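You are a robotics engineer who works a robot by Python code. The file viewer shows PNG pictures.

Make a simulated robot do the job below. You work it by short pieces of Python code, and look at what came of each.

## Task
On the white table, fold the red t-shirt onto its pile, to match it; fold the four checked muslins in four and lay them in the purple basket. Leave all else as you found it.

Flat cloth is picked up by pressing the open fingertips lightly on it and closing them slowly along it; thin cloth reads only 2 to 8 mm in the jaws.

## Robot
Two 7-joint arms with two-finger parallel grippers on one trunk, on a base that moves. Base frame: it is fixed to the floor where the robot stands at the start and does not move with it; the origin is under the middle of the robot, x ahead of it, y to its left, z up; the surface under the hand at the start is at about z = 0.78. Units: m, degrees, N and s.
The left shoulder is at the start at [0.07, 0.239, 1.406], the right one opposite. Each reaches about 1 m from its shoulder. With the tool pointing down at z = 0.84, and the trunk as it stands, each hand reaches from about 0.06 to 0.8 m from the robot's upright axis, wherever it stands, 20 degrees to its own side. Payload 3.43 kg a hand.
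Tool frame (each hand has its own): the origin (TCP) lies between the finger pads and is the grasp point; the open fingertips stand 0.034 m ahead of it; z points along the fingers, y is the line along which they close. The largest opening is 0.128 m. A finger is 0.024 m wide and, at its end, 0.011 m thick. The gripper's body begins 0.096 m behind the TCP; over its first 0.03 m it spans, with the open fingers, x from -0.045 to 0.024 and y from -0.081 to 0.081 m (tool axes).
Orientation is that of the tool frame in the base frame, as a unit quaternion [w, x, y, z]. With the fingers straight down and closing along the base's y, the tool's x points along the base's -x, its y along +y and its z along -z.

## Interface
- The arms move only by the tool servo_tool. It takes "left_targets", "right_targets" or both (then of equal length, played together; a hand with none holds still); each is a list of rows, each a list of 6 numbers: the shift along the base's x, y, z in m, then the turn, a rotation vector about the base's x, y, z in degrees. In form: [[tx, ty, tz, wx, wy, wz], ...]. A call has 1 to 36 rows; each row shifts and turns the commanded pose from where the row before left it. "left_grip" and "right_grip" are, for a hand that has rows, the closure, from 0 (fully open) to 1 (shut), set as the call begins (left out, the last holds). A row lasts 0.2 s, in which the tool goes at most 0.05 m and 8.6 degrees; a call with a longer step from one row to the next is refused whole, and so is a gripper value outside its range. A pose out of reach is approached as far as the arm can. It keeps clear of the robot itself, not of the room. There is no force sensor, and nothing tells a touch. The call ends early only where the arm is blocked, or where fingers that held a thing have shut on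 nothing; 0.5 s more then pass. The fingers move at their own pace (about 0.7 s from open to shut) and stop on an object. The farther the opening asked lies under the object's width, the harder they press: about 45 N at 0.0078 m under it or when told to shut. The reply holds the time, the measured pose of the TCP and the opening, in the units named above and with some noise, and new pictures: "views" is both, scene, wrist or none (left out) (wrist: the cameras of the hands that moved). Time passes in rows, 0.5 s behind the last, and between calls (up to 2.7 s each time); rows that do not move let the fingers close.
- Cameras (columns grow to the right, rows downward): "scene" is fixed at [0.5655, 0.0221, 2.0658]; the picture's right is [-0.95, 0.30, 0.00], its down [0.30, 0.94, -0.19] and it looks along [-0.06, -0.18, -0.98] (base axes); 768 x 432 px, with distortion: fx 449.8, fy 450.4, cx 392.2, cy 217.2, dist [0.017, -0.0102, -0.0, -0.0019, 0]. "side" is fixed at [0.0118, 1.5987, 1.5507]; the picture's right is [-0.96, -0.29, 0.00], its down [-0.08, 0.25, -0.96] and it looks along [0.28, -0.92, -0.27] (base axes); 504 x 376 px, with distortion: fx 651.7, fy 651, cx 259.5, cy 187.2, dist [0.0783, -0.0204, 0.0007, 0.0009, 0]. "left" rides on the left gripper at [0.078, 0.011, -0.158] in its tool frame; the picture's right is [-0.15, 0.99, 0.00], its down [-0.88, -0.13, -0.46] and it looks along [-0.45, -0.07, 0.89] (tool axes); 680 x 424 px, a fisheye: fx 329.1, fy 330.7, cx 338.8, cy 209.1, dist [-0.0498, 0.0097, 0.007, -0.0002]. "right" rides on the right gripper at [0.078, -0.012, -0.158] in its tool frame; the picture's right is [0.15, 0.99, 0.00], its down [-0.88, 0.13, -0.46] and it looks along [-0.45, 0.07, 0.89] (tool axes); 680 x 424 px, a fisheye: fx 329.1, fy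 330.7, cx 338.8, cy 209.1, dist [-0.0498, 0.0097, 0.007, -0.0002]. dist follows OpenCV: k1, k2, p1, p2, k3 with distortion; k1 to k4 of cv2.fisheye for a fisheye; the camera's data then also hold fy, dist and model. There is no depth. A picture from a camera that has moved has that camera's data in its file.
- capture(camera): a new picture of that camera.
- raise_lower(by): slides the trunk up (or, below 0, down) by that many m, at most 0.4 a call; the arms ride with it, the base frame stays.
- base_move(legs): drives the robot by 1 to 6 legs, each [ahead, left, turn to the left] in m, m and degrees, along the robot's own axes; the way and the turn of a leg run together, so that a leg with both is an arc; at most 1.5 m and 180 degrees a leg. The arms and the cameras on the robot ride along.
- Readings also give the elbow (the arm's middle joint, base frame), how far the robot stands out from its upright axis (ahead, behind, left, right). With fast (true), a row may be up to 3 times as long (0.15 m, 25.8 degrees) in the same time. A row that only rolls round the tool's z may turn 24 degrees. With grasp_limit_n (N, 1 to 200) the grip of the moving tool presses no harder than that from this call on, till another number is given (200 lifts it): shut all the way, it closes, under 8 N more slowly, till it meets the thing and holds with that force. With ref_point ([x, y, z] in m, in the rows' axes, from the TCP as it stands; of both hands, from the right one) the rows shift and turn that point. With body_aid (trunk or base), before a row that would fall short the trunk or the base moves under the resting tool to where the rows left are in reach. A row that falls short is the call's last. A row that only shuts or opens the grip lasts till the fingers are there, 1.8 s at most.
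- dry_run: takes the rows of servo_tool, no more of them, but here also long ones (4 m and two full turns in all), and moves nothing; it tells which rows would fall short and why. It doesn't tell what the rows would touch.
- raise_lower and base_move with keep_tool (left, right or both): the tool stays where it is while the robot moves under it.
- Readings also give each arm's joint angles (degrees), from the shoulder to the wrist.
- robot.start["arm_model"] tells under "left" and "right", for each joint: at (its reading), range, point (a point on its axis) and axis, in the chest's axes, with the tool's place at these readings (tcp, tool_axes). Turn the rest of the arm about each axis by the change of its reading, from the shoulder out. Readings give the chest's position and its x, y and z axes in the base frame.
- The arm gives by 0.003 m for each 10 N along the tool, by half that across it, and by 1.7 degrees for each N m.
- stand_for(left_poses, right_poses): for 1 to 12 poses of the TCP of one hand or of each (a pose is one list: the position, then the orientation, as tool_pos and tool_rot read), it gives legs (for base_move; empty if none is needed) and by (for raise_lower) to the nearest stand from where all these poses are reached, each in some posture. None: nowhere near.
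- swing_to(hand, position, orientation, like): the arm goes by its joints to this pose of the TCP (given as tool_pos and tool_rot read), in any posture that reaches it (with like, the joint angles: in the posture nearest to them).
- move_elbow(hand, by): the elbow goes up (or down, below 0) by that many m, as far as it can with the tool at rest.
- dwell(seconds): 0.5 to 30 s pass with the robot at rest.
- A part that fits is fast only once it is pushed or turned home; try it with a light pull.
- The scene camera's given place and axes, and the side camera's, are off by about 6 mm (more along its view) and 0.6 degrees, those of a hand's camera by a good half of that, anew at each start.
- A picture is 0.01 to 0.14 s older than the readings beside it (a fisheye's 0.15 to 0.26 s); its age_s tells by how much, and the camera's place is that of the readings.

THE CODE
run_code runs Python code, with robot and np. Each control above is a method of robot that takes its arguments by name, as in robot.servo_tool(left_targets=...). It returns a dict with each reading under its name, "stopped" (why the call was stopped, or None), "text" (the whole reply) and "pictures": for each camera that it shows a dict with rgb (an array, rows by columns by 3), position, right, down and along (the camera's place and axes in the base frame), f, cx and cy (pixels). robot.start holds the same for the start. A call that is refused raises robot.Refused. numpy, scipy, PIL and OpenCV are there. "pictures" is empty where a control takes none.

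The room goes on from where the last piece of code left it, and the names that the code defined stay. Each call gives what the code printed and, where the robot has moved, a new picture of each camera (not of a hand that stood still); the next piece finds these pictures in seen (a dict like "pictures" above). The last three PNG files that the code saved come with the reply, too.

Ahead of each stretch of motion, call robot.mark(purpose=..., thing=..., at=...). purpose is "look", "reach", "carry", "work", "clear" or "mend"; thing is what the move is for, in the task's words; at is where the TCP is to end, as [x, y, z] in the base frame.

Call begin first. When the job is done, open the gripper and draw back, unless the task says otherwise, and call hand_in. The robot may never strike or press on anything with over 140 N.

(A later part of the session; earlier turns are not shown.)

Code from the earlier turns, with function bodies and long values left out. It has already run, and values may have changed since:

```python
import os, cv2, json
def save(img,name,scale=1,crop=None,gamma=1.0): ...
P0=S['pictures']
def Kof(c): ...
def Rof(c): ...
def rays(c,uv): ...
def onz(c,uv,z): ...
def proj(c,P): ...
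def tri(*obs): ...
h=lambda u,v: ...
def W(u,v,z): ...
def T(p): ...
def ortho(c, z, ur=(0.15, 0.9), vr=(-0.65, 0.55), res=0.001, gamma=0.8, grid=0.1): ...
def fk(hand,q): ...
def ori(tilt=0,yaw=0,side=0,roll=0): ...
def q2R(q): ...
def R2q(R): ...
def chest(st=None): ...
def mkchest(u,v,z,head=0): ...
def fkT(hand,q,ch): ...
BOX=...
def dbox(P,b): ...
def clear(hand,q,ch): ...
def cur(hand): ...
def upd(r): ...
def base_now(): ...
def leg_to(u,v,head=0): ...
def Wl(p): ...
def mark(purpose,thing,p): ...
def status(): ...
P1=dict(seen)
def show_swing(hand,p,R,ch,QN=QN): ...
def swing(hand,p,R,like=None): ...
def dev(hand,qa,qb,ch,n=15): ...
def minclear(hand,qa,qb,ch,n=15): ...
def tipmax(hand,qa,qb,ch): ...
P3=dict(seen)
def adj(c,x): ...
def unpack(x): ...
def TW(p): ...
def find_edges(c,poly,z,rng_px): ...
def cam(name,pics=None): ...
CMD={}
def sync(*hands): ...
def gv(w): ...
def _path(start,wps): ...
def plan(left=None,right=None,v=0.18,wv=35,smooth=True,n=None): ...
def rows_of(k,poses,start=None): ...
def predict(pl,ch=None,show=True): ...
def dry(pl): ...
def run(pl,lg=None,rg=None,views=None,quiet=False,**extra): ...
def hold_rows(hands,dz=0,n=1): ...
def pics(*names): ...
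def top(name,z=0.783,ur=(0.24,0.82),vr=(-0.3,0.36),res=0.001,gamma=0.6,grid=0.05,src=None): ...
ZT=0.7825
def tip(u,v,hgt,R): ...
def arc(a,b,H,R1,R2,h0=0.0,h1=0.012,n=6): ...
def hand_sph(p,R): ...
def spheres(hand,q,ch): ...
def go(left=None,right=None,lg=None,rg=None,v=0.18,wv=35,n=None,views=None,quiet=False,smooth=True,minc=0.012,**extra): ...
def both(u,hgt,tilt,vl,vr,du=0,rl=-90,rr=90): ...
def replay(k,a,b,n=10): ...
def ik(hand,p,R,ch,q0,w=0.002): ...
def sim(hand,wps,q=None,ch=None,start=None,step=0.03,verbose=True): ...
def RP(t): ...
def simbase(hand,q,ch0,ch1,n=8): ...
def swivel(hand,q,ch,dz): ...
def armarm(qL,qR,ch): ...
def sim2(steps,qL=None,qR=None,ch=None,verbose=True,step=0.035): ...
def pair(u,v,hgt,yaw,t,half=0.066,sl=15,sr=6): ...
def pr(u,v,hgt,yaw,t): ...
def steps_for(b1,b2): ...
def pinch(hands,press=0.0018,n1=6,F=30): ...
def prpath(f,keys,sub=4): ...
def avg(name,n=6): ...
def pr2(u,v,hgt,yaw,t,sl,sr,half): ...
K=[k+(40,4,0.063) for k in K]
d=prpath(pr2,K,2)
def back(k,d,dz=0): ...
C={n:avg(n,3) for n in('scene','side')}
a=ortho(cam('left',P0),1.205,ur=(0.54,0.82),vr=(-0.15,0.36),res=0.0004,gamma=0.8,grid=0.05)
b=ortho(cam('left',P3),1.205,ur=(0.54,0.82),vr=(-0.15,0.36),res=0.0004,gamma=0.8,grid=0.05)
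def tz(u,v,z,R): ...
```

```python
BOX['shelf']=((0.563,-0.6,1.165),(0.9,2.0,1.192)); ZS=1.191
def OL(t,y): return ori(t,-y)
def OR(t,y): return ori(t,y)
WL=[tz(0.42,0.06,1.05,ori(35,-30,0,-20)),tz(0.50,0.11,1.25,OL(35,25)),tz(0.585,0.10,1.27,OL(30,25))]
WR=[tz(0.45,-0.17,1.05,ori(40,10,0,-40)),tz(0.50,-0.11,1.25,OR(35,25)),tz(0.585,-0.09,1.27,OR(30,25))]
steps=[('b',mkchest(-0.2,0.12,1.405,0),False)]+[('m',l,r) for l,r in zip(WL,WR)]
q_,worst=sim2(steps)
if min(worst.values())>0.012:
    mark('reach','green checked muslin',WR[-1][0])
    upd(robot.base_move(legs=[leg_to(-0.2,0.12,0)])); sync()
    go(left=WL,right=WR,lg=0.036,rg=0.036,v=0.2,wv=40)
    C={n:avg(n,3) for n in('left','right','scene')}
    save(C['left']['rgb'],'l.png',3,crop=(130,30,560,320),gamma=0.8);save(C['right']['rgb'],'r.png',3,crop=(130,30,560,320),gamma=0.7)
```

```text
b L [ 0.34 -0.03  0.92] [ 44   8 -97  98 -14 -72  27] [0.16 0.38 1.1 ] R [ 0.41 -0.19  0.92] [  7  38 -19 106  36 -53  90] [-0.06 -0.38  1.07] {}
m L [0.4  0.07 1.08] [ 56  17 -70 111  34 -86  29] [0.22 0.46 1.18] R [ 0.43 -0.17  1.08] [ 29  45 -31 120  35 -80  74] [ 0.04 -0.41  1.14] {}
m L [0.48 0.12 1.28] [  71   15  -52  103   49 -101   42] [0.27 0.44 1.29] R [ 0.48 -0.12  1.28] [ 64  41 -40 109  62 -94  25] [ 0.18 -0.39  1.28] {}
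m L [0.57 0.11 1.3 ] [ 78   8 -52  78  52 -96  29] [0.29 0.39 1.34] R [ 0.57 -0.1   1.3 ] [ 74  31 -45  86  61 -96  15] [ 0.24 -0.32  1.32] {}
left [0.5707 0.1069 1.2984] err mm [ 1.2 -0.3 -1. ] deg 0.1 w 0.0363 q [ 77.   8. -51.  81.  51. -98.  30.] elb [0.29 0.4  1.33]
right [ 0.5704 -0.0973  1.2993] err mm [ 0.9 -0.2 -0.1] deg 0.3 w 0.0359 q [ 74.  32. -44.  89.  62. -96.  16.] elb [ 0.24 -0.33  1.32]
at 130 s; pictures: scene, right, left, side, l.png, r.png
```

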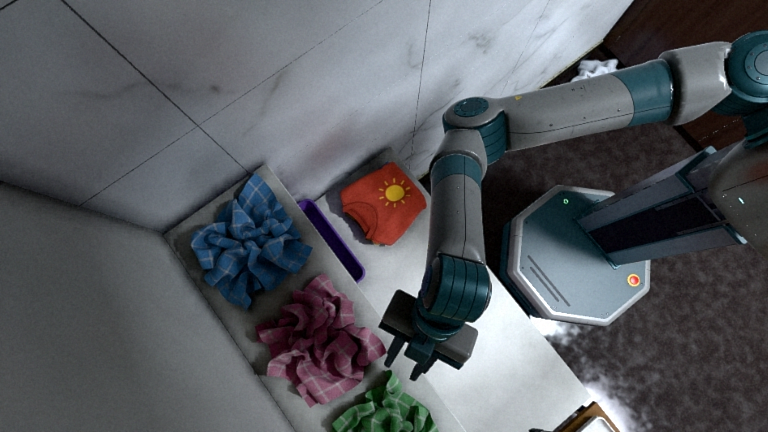

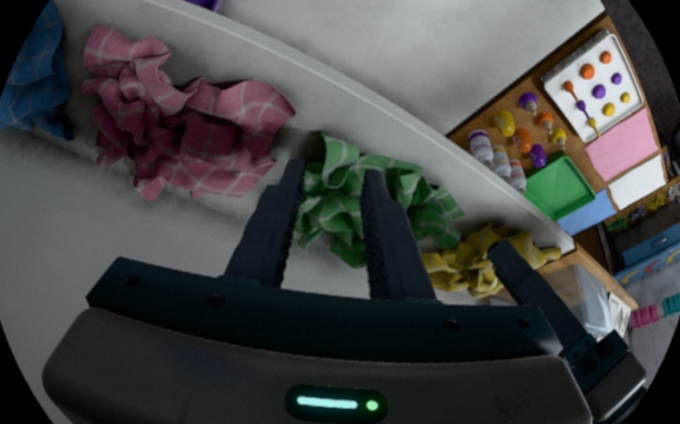

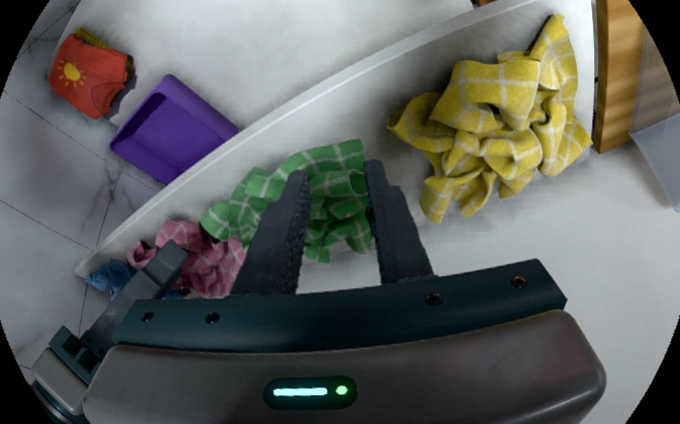

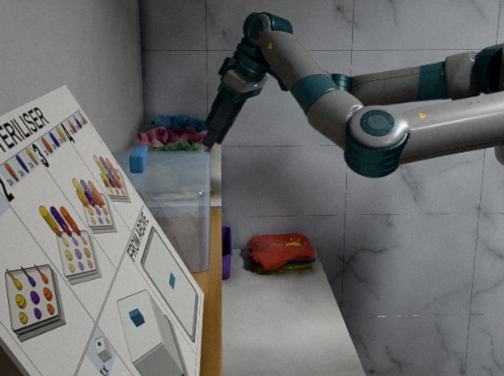

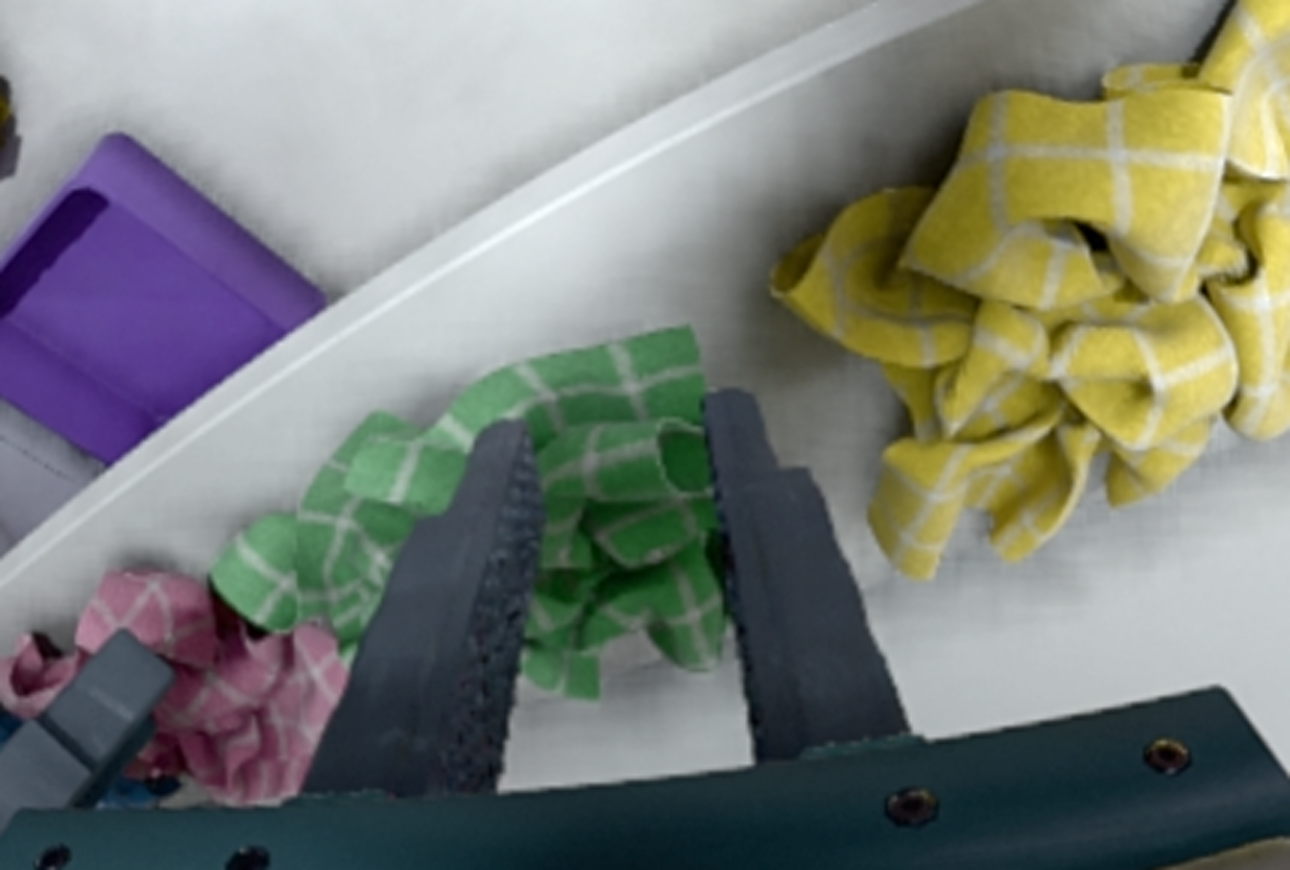

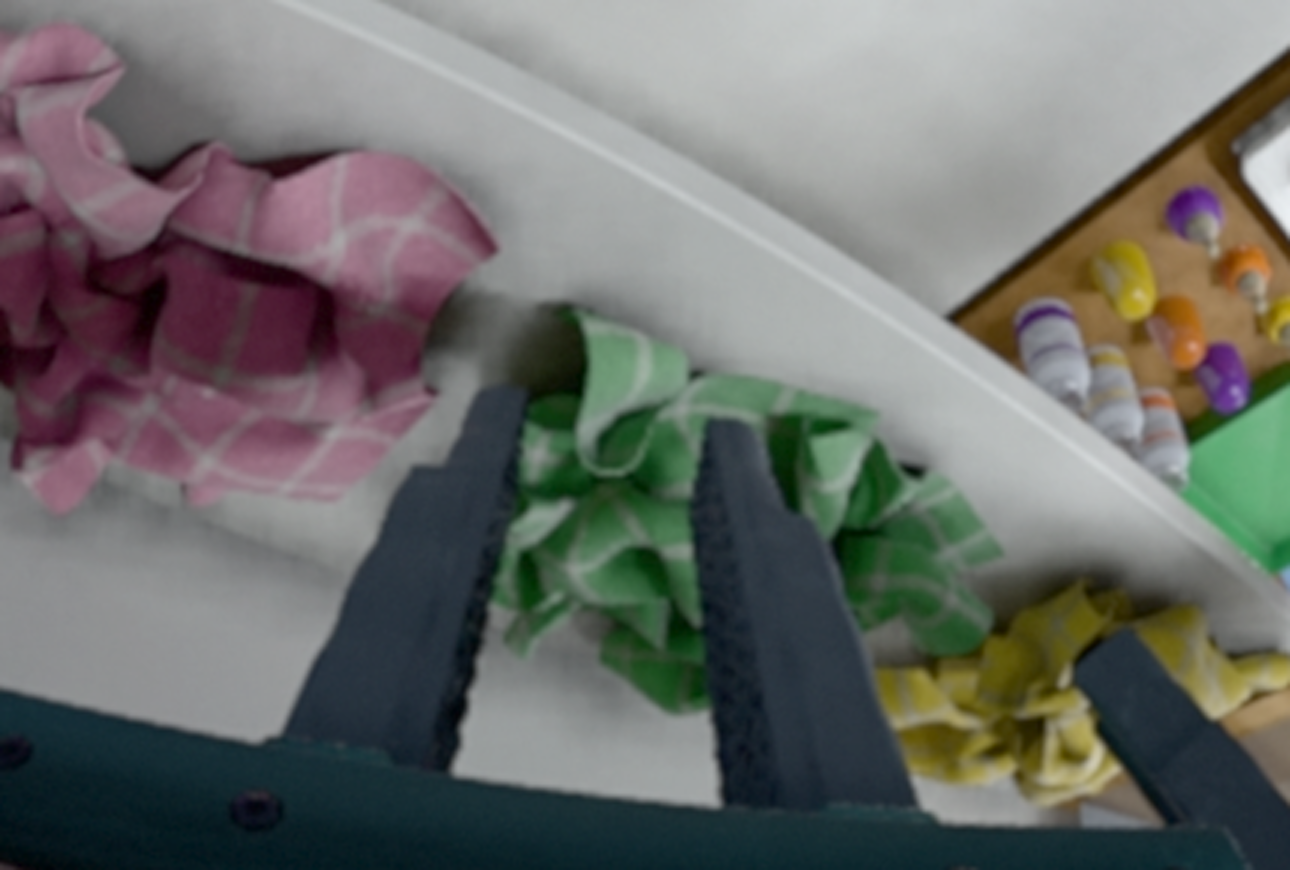

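```python
def vcam(c,target,span=0.16,size=700,up=(0,0,1)):
    p=np.array(c['position']); a=TW(target)-p; d=np.linalg.norm(a); a/=d
    upw=TW(np.array(up,float)); r=np.cross(a,upw); r/=np.linalg.norm(r); dn=np.cross(a,r)
    v=dict(position=p,right=r,down=dn,along=a,f=size*d/span,fy=size*d/span,cx=size/2,cy=size/2,dist=np.zeros(5),model='radial')
    yy,xx=np.mgrid[0:size,0:size]; D=((xx-size/2)/v['f']).reshape(-1,1)*r+((yy-size/2)/v['f']).reshape(-1,1)*dn+a
    uv=proj(c,p+D).astype(np.float32)
    v['rgb']=cv2.remap(c['rgb'],uv[:,0].reshape(size,size),uv[:,1].reshape(size,size),cv2.INTER_CUBIC); return v
def sheet(vs,name,gamma=0.7,cols=3,tick=100):
    ims=[]
    for v in vs:
        im=(255*(v['rgb']/255.0)**gamma).astype(np.uint8).copy(); n=im.shape[0]
        for t in range(tick,n,tick):
            cv2.putText(im,str(t),(t-12,12),0,0.4,(255,255,0),1);cv2.putText(im,str(t),(0,t+4),0,0.4,(255,255,0),1)
            for s in range(tick,n,tick): cv2.circle(im,(t,s),1,(255,0,0),-1)
        ims.append(im)
    while len(ims)%cols and len(ims)>cols: ims.append(np.zeros_like(ims[0]))
    save(np.vstack([np.hstack(ims[i:i+cols]) for i in range(0,len(ims),cols)]),name)
G0=dict(C)
VA=[vcam(cam(n,s),(0.625,0.08,1.2),0.12,600,up=(1,0,1)) for n,s in(('left',G0),('right',G0),('left',P0))]
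VB=[vcam(cam(n,s),(0.62,-0.07,1.21),0.12,600,up=(1,0,1)) for n,s in(('left',G0),('right',G0),('scene',G0))]
sheet(VA+VB,'v.png')
```

```text
at 130 s; pictures: v.png
```

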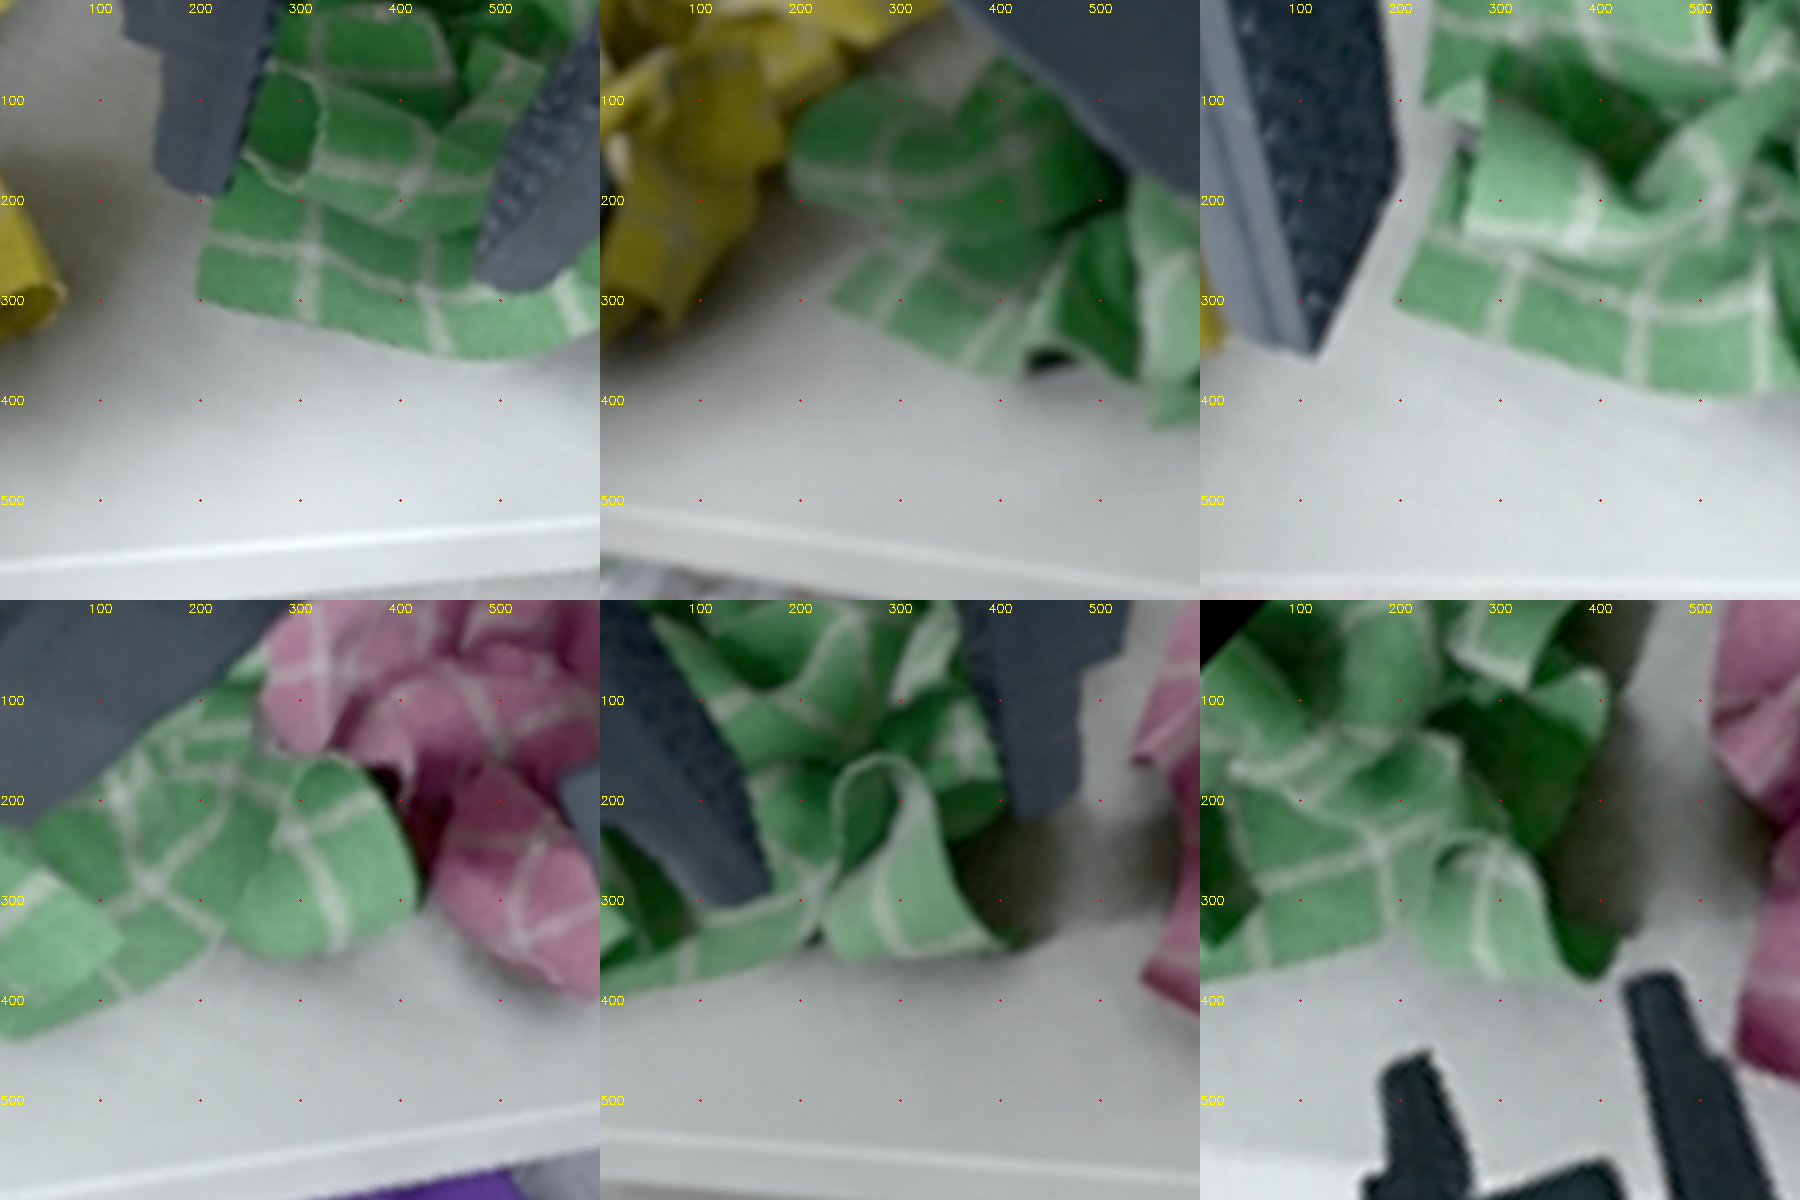

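```python
def tr(*obs):
    X,e=tri(*obs); return T(X).round(4),e
print('L corner',tr((VA[0],(195,297)),(VA[1],(228,300)),(VA[2],(192,305))))
print('L cross1',tr((VA[0],(310,252)),(VA[1],(322,252)),(VA[2],(312,268))))
print('L edge line2',tr((VA[0],(442,352)),(VA[1],(368,366)),(VA[2],(437,385))))
print('L overhang',tr((VA[0],(410,182)),(VA[1],(412,160)),(VA[2],(385,235))))
print('R tip',tr((VB[1],(425,340)),(VB[2],(422,345))))
print('R line base',tr((VB[0],(340,350)),(VB[1],(300,357)),(VB[2],(295,375))))
print('R cross',tr((VB[0],(298,235)),(VB[1],(283,262)),(VB[2],(280,275))))
print('R loop top',tr((VB[0],(340,158)),(VB[1],(275,155))))
print('R notch',tr((VB[0],(222,332)),(VB[1],(212,338)),(VB[2],(200,335))))
```

```text
L corner (array([0.6252, 0.1014, 1.1995]), [0.0012, 0.0005, 0.0011])
L cross1 (array([0.6323, 0.077 , 1.2048]), [0.001, 0.0015, 0.0023])
L edge line2 (array([0.6089, 0.0531, 1.1995]), [0.0015, 0.0004, 0.0016])
L overhang (array([0.6404, 0.0577, 1.2157]), [0.0024, 0.0074, 0.0093])
R tip (array([ 0.6142, -0.0954,  1.205 ]), [0.0006, 0.0006])
R line base (array([ 0.6058, -0.072 ,  1.2093]), [0.0008, 0.0015, 0.0016])
R cross (array([ 0.6246, -0.0669,  1.2194]), [0.0031, 0.0024, 0.001])
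R loop top (array([ 0.6314, -0.0693,  1.2381]), [0.0001, 0.0001])
R notch (array([ 0.6136, -0.05  ,  1.2054]), [0.0025, 0.0011, 0.0023])
at 130 s; pictures: none, as the robot has not moved
```

```python
def hd(yaw): return np.array([np.cos(np.radians(yaw)),np.sin(np.radians(yaw)),0])
def corner_wps(c,z,tilt,yaw,back=0.028,up=0.014):
    R=ori(tilt,yaw); t=np.array([c[0],c[1],z]); 
    return [tz(*(t-back*hd(yaw)+[0,0,up+0.006]),R),tz(*(t-0.004*hd(yaw)+[0,0,up*0.6]),R),tz(*t,R)]
WL=corner_wps(np.array([0.624,0.078])+0.0098*hd(-22)[:2],1.2,35,-22)
WR=corner_wps([0.620,-0.074],1.207,35,22)
q_,worst=sim2([('m',l,r) for l,r in zip(WL,WR)])
mark('reach','green checked muslin',WR[-1][0])
if worst['arms']>0.008:
    go(left=WL,right=WR,lg=0.036,rg=0.05,v=[0.12,0.06,0.03])
    C={n:avg(n,2) for n in('left','right')}
    sheet([vcam(cam('left',C),(0.63,0.078,1.2),0.12,600,up=(1,0,1)),vcam(cam('right',C),(0.62,-0.07,1.21),0.12,600,up=(1,0,1))],'v.png')
```

```text
m L [0.59 0.09 1.25] [ 72   8 -53  81  43 -90  33] [0.29 0.39 1.29] R [ 0.58 -0.09  1.25] [ 68  33 -45  92  56 -89  20] [ 0.22 -0.33  1.28] {}
m L [0.61 0.08 1.24] [ 73   6 -54  74  42 -86  31] [0.29 0.38 1.3 ] R [ 0.6  -0.08  1.24] [ 68  30 -46  87  54 -87  18] [ 0.23 -0.32  1.28] {}
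m L [0.62 0.08 1.23] [ 72   6 -54  73  42 -85  30] [0.29 0.37 1.29] R [ 0.6  -0.08  1.23] [ 67  30 -46  87  54 -86  18] [ 0.23 -0.31  1.28] {}
left [0.614  0.0818 1.2354] err mm [-1.   0.2  7.5] deg 0.8 w 0.0363 q [ 72.   6. -53.  74.  42. -86.  30.] elb [0.29 0.38 1.3 ]
right [ 0.6016 -0.0821  1.235 ] err mm [-0.3 -0.8  0.1] deg 0.2 w 0.05 q [ 67.  30. -46.  87.  54. -86.  18.] elb [ 0.23 -0.31  1.28]
at 133 s; pictures: scene, right, left, side, v.png
```

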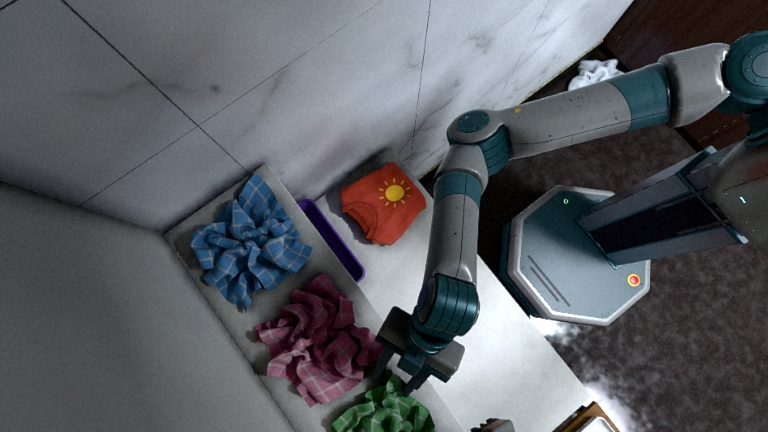

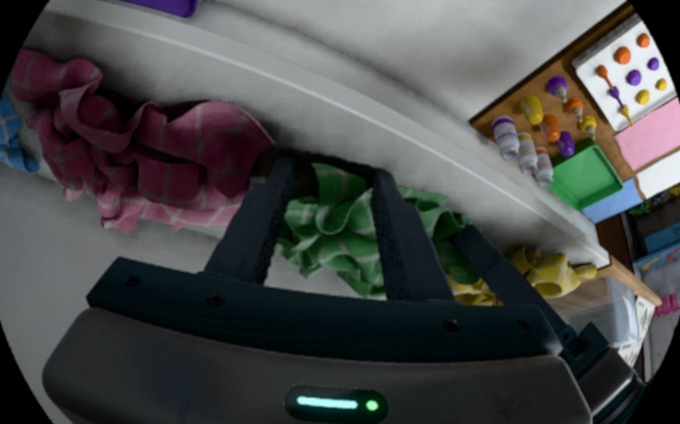

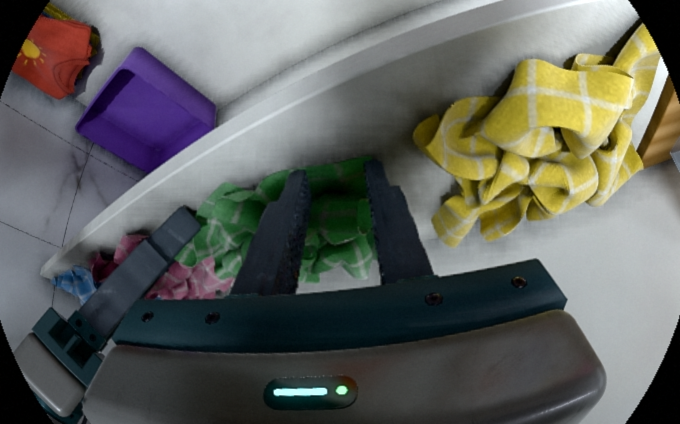

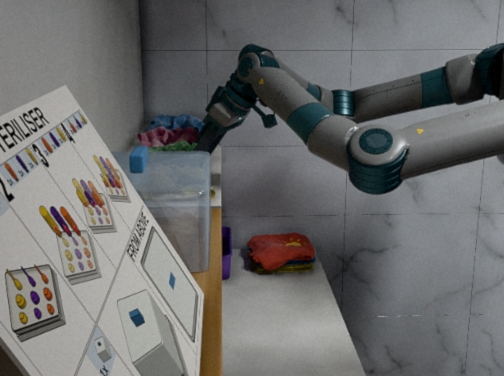

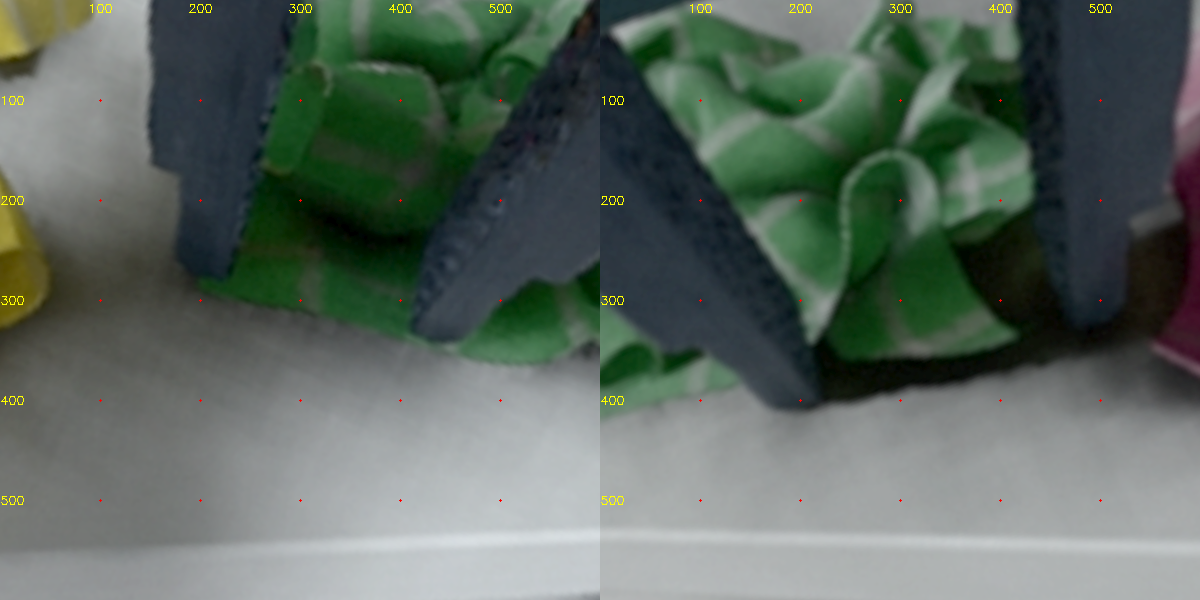

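```python
ZS=1.2012; BOX['shelf']=((0.563,-0.6,1.17),(0.9,2.0,1.2))
mark('work','green checked muslin',WR[-1][0])
pinch(('left','right'))
C={n:avg(n,2) for n in('left','right')}
sheet([vcam(cam('left',C),(0.63,0.078,1.2),0.12,600,up=(1,0,1)),vcam(cam('right',C),(0.62,-0.07,1.21),0.12,600,up=(1,0,1)),vcam(cam('right',C),(0.63,0.078,1.2),0.12,600,up=(1,0,1))],'v.png')
```

```text
mid [0.0017, 0.0167]
left [0.6158 0.0811 1.2357] err mm [ 0.8 -0.5  1.1] deg 0.4 w 0.0017 q [ 73.   6. -53.  74.  42. -86.  30.] elb [0.29 0.37 1.3 ]
right [ 0.6023 -0.0818  1.2365] err mm [ 0.4 -0.5  0.6] deg 0.4 w 0.0025 q [ 67.  30. -46.  87.  54. -86.  18.] elb [ 0.23 -0.31  1.28]
at 136 s; pictures: scene, right, left, side, v.png
```

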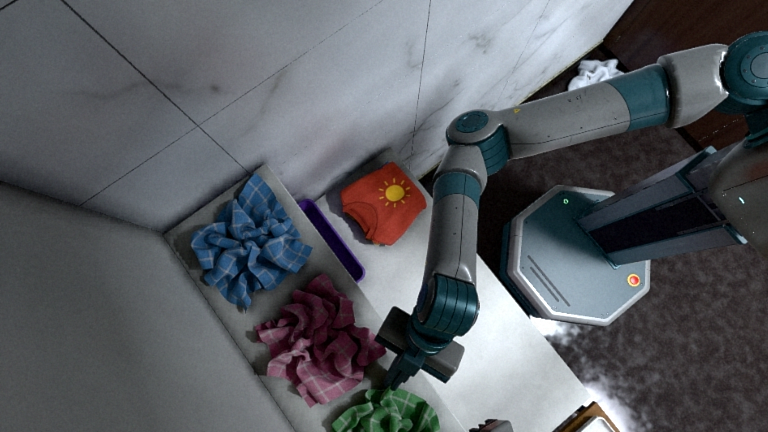

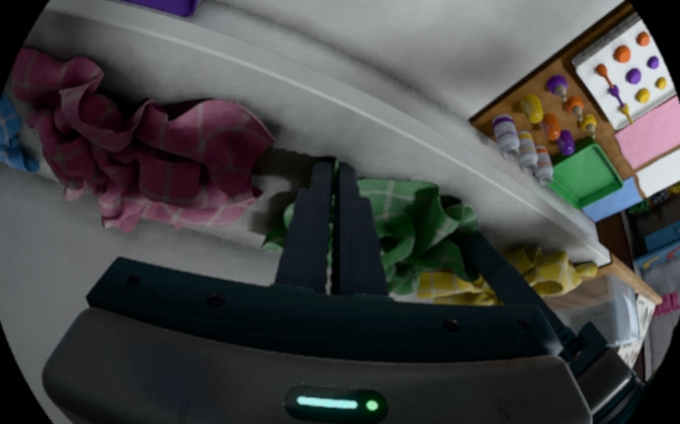

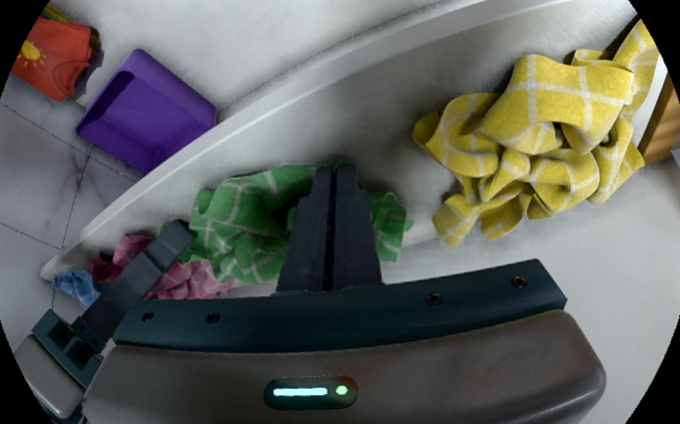

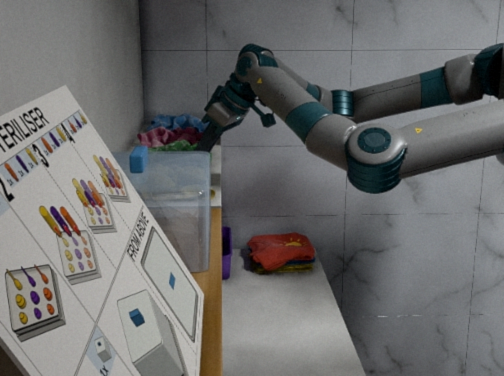

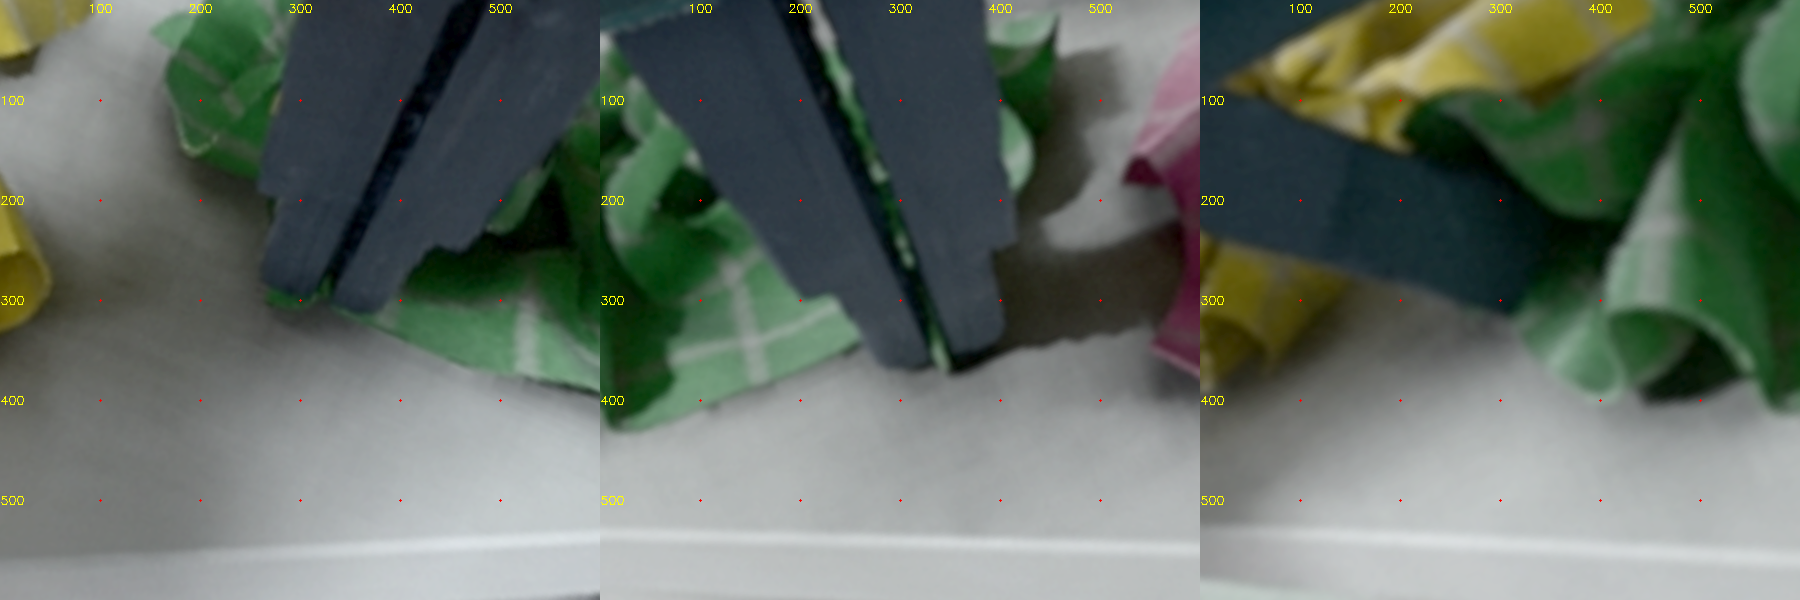

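```python
def tipof(k):
    p,R,_=cur(k); return p+0.034*R[:,2]
def span(u,z,vc,w,t,y=22,du=0): return tz(u+du/2,vc+w/2,z,ori(t,-y)),tz(u-du/2,vc-w/2,z,ori(t,y))
K=[span(0.615,1.25,0.0,0.16,35),span(0.57,1.31,0.0,0.20,35),span(0.49,1.34,0.005,0.23,35)]
mark('carry','green checked muslin',K[-1][1][0])
go(left=[k[0] for k in K],right=[k[1] for k in K],v=0.13)
C={n:avg(n,2) for n in('left','right','scene','side')}
save(C['side']['rgb'],'d.png',4,crop=(120,50,340,260),gamma=0.6)
```

```text
left [0.4724 0.1239 1.3675] err mm [ 0.5 -3.4 -0.4] deg 1.0 w 0.0019 q [  85.   18.  -58.  104.   61. -100.   52.] elb [0.29 0.47 1.39]
right [ 0.4726 -0.1138  1.3673] err mm [ 0.7  3.5 -0.6] deg 1.3 w 0.0027 q [  76.   42.  -42.  110.   70. -100.   32.] elb [ 0.2  -0.39  1.35]
at 139 s; pictures: scene, right, left, side, d.png
```

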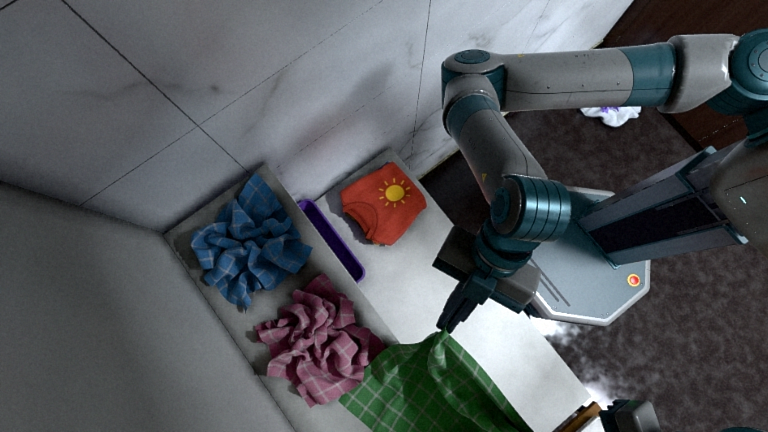

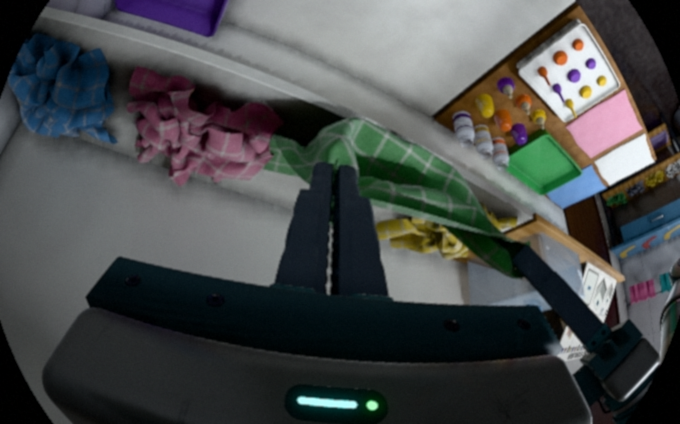

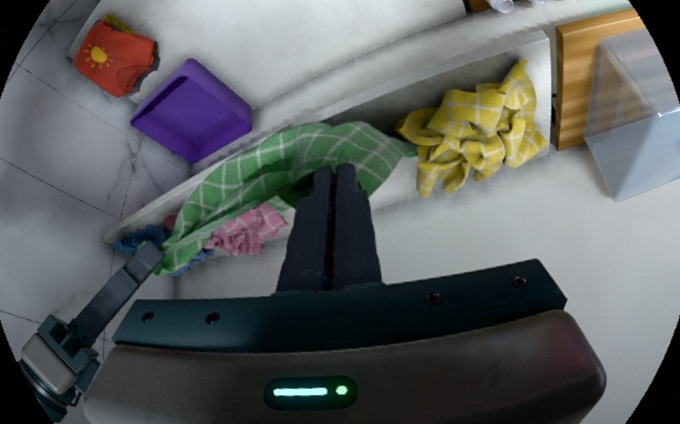

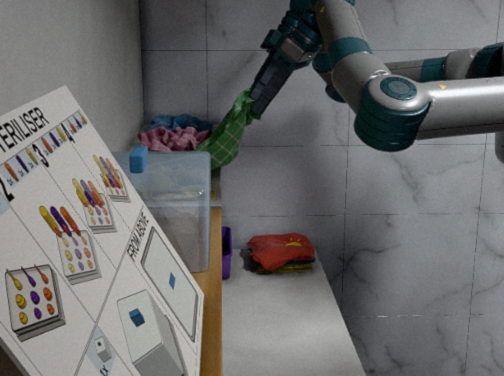

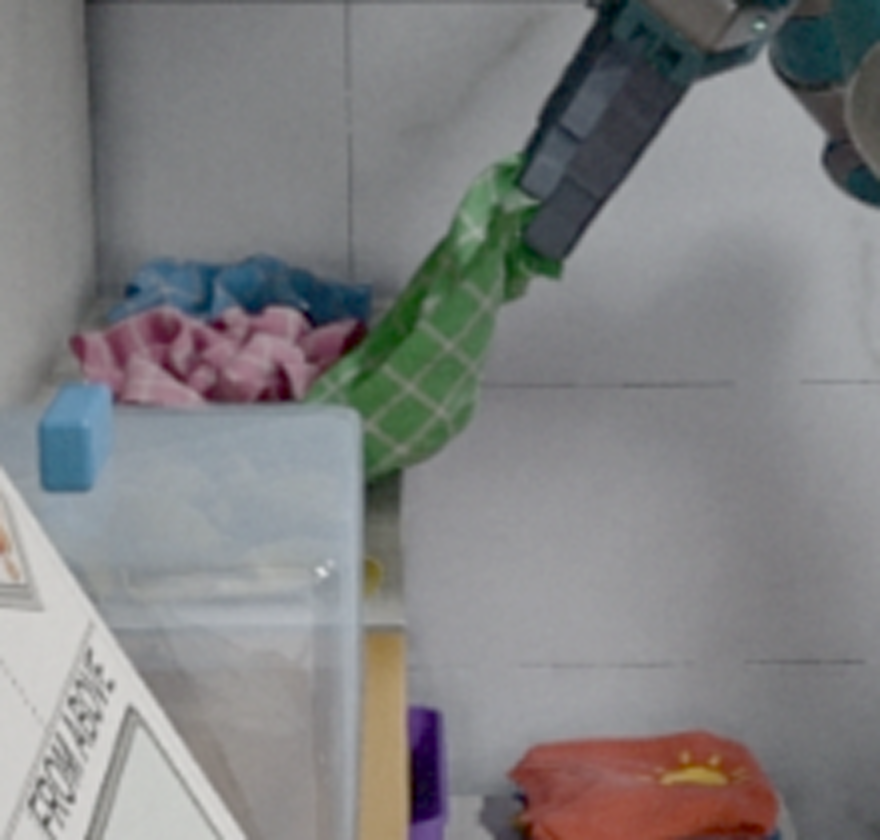

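```python
K=[span(0.47,1.38,0.005,0.216,35),span(0.41,1.39,0.02,0.216,35),span(0.36,1.30,0.05,0.216,35),span(0.345,1.10,0.06,0.216,35)]
mark('carry','green checked muslin',K[-1][1][0])
go(left=[k[0] for k in K],right=[k[1] for k in K],v=0.15)
C={n:avg(n,2) for n in('left','right','scene','side')}
save(C['side']['rgb'],'d.png',4,crop=(200,150,420,376),gamma=0.6)
```

```text
left [0.3264 0.1756 1.1278] err mm [-0.5  0.3 -0.1] deg 0.2 w 0.0017 q [ 70.  32. -84. 136.  40. -91.  76.] elb [0.23 0.56 1.28]
right [ 0.327  -0.0544  1.1278] err mm [ 0.   0.9 -0.1] deg 0.5 w 0.0025 q [ 56.  50. -66. 139.  44. -85.  57.] elb [ 0.12 -0.43  1.25]
at 143 s; pictures: scene, right, left, side, d.png
```

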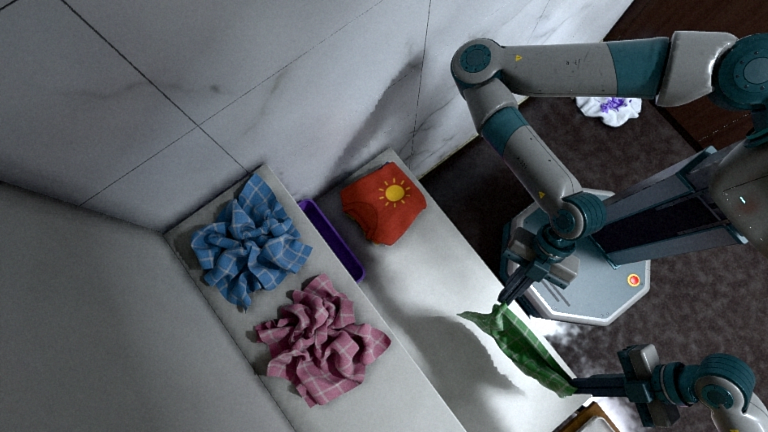

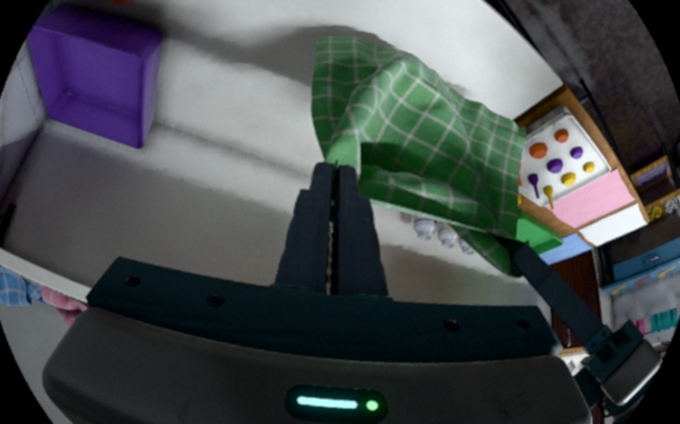

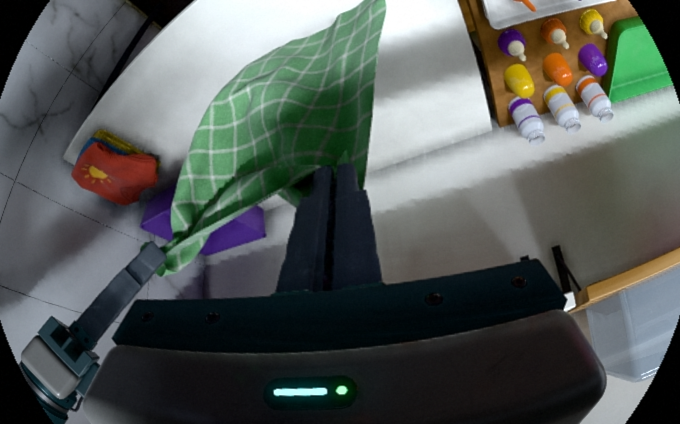

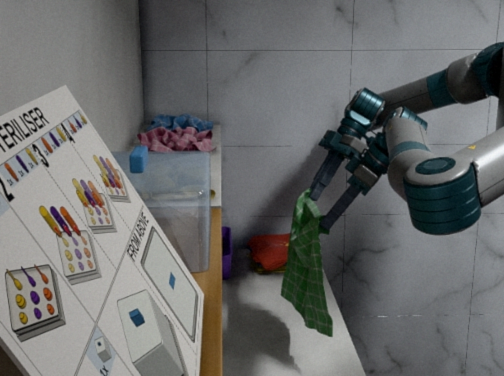

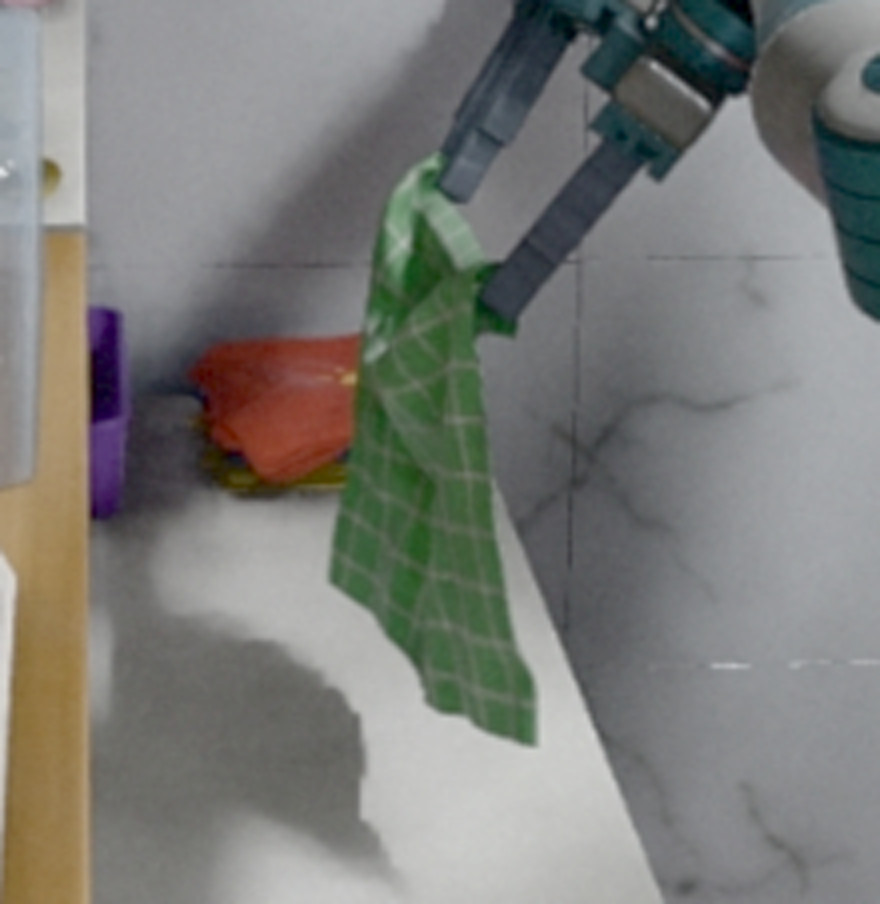

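```python
VV=[vcam(cam(n,C),(0.36,0.06,0.98),0.42,800,up=(0.3,0,1)) for n in('left','right')]
sheet(VV,'v.png',cols=2)
sheet([vcam(cam('scene',C),(0.36,0.06,1.05),0.36,700,up=(1,0,0)),vcam(cam('right',C),(0.345,0.165,1.09),0.16,700,up=(0.3,0,1))],'w.png',cols=2)
```

```text
at 143 s; pictures: v.png, w.png
```

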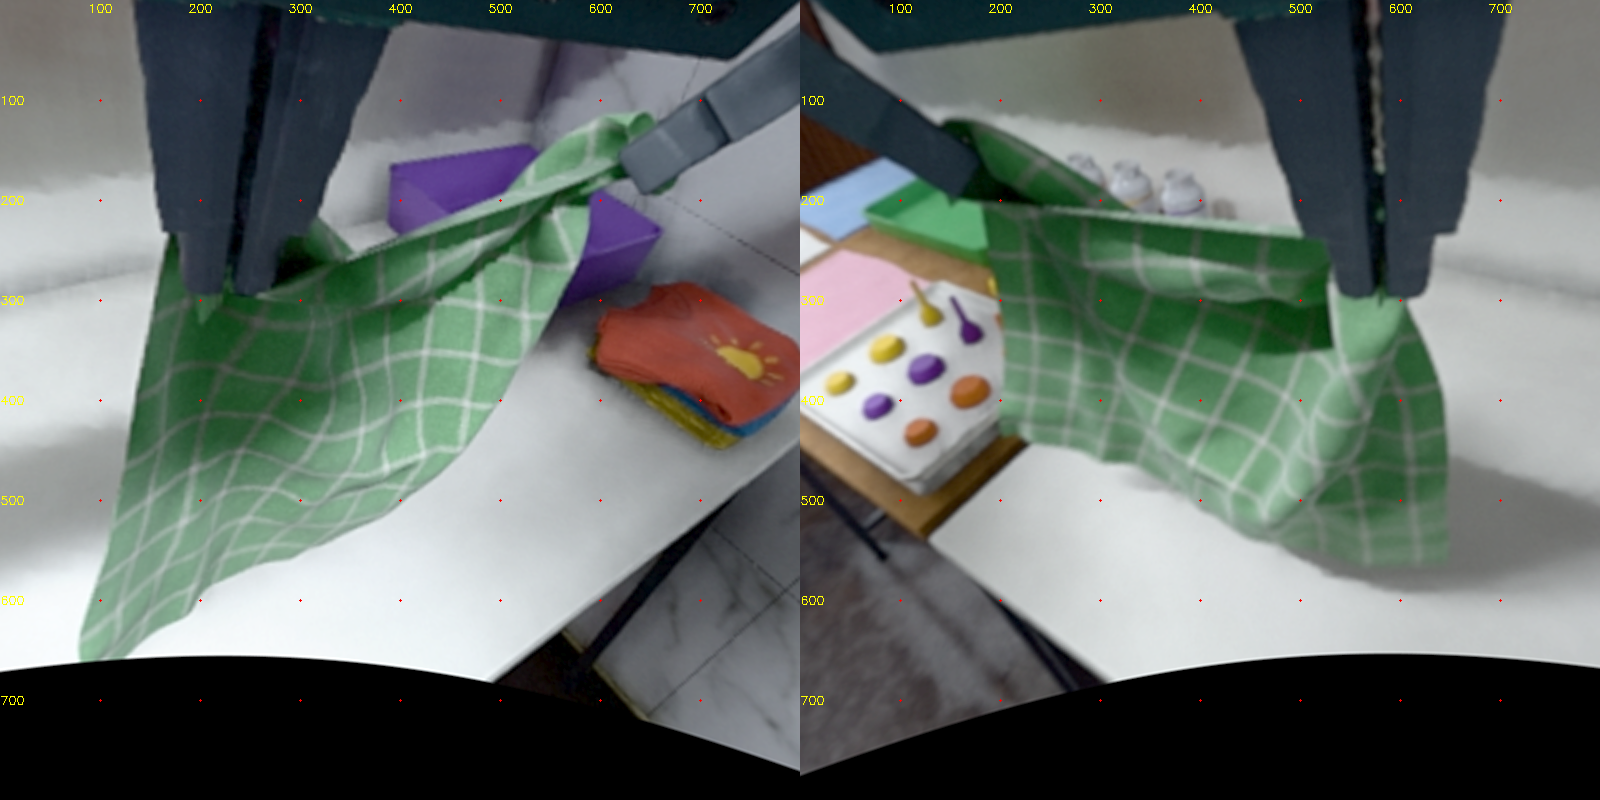

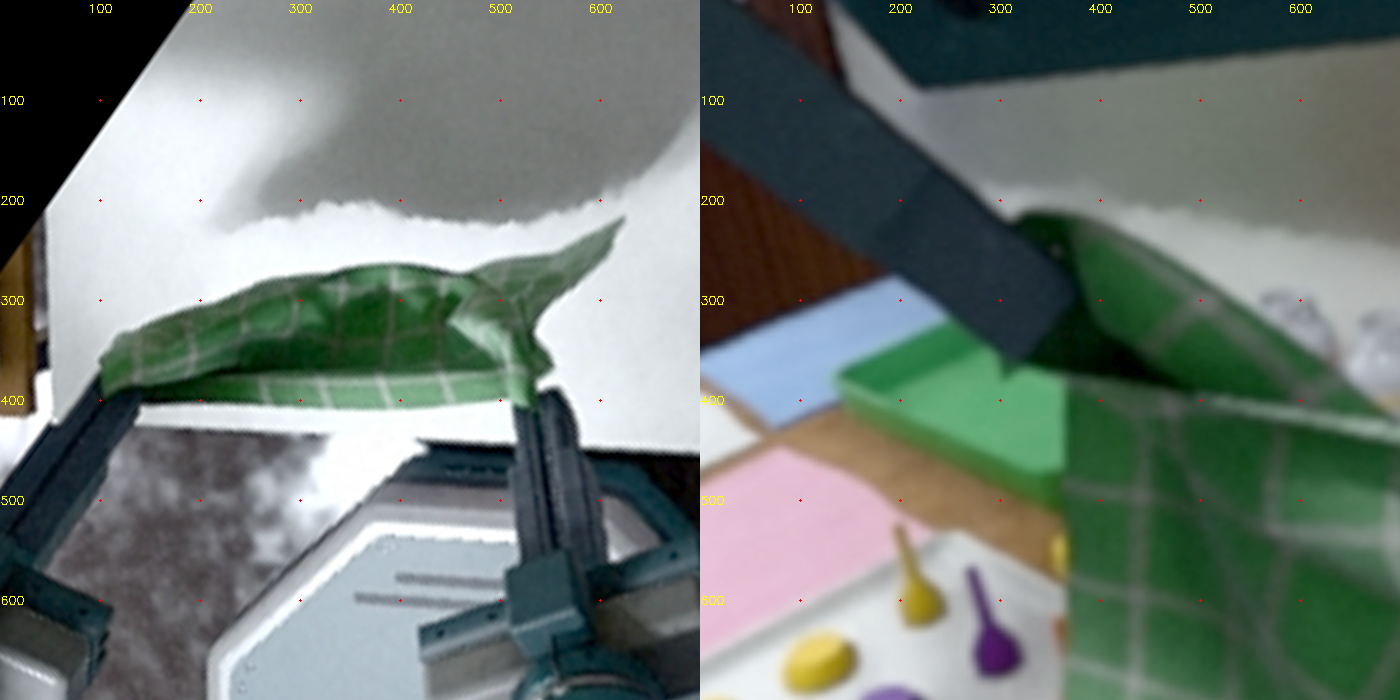

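```python
sdc=cam('side',C); sv=vcam(cam('scene',C),(0.36,0.06,1.05),0.36,700,up=(1,0,0))
a=tr((VV[1],(648,565)),(sdc,(332/4+200,582/4+150)),(sv,(623,217)));b=tr((VV[1],(200,432)),(sdc,(537/4+200,745/4+150)))
print(a,b,np.linalg.norm(a[0]-b[0]),tipof('left'),tipof('right'))
```

```text
(array([ 0.4125, -0.0577,  0.8355]), [0.0063, 0.0043, 0.0028]) (array([0.3328, 0.256 , 0.8835]), [0.0004, 0.0004]) 0.32720602072700306 [0.3445 0.1682 1.1   ] [ 0.3448 -0.0469  1.0999]
at 143 s; pictures: none, as the robot has not moved
```

```python
def sph(u,hgt,t,vc=0.06,w=0.216): return span(u,ZT+hgt,vc,w,t)
K=[sph(0.295,0.275,22),sph(0.33,0.245,25),sph(0.42,0.195,32),sph(0.535,0.14,38)]
mark('work','green checked muslin',K[-1][1][0])
go(left=[k[0] for k in K],right=[k[1] for k in K],v=0.12)
C={n:avg(n,2) for n in('left','right','scene','side')}
save(C['side']['rgb'],'d.png',5,crop=(200,220,400,376),gamma=0.6)
save(np.hstack([top(n,0.783,ur=(0.24,0.66),src=C) for n in('scene','left','right')]),'o.png')
```

```text
left [0.5143 0.1754 0.9489] err mm [-1.3 -0.4 -0.4] deg 0.6 w 0.0017 q [ 61.  27. -88.  91.  32. -55.  58.] elb [0.22 0.52 1.21]
right [ 0.5154 -0.0541  0.9493] err mm [-0.2  1.7  0. ] deg 0.6 w 0.0025 q [ 49.  37. -69.  94.  37. -54.  37.] elb [ 0.15 -0.35  1.18]
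at 148 s; pictures: scene, right, left, side, d.png, o.png
```

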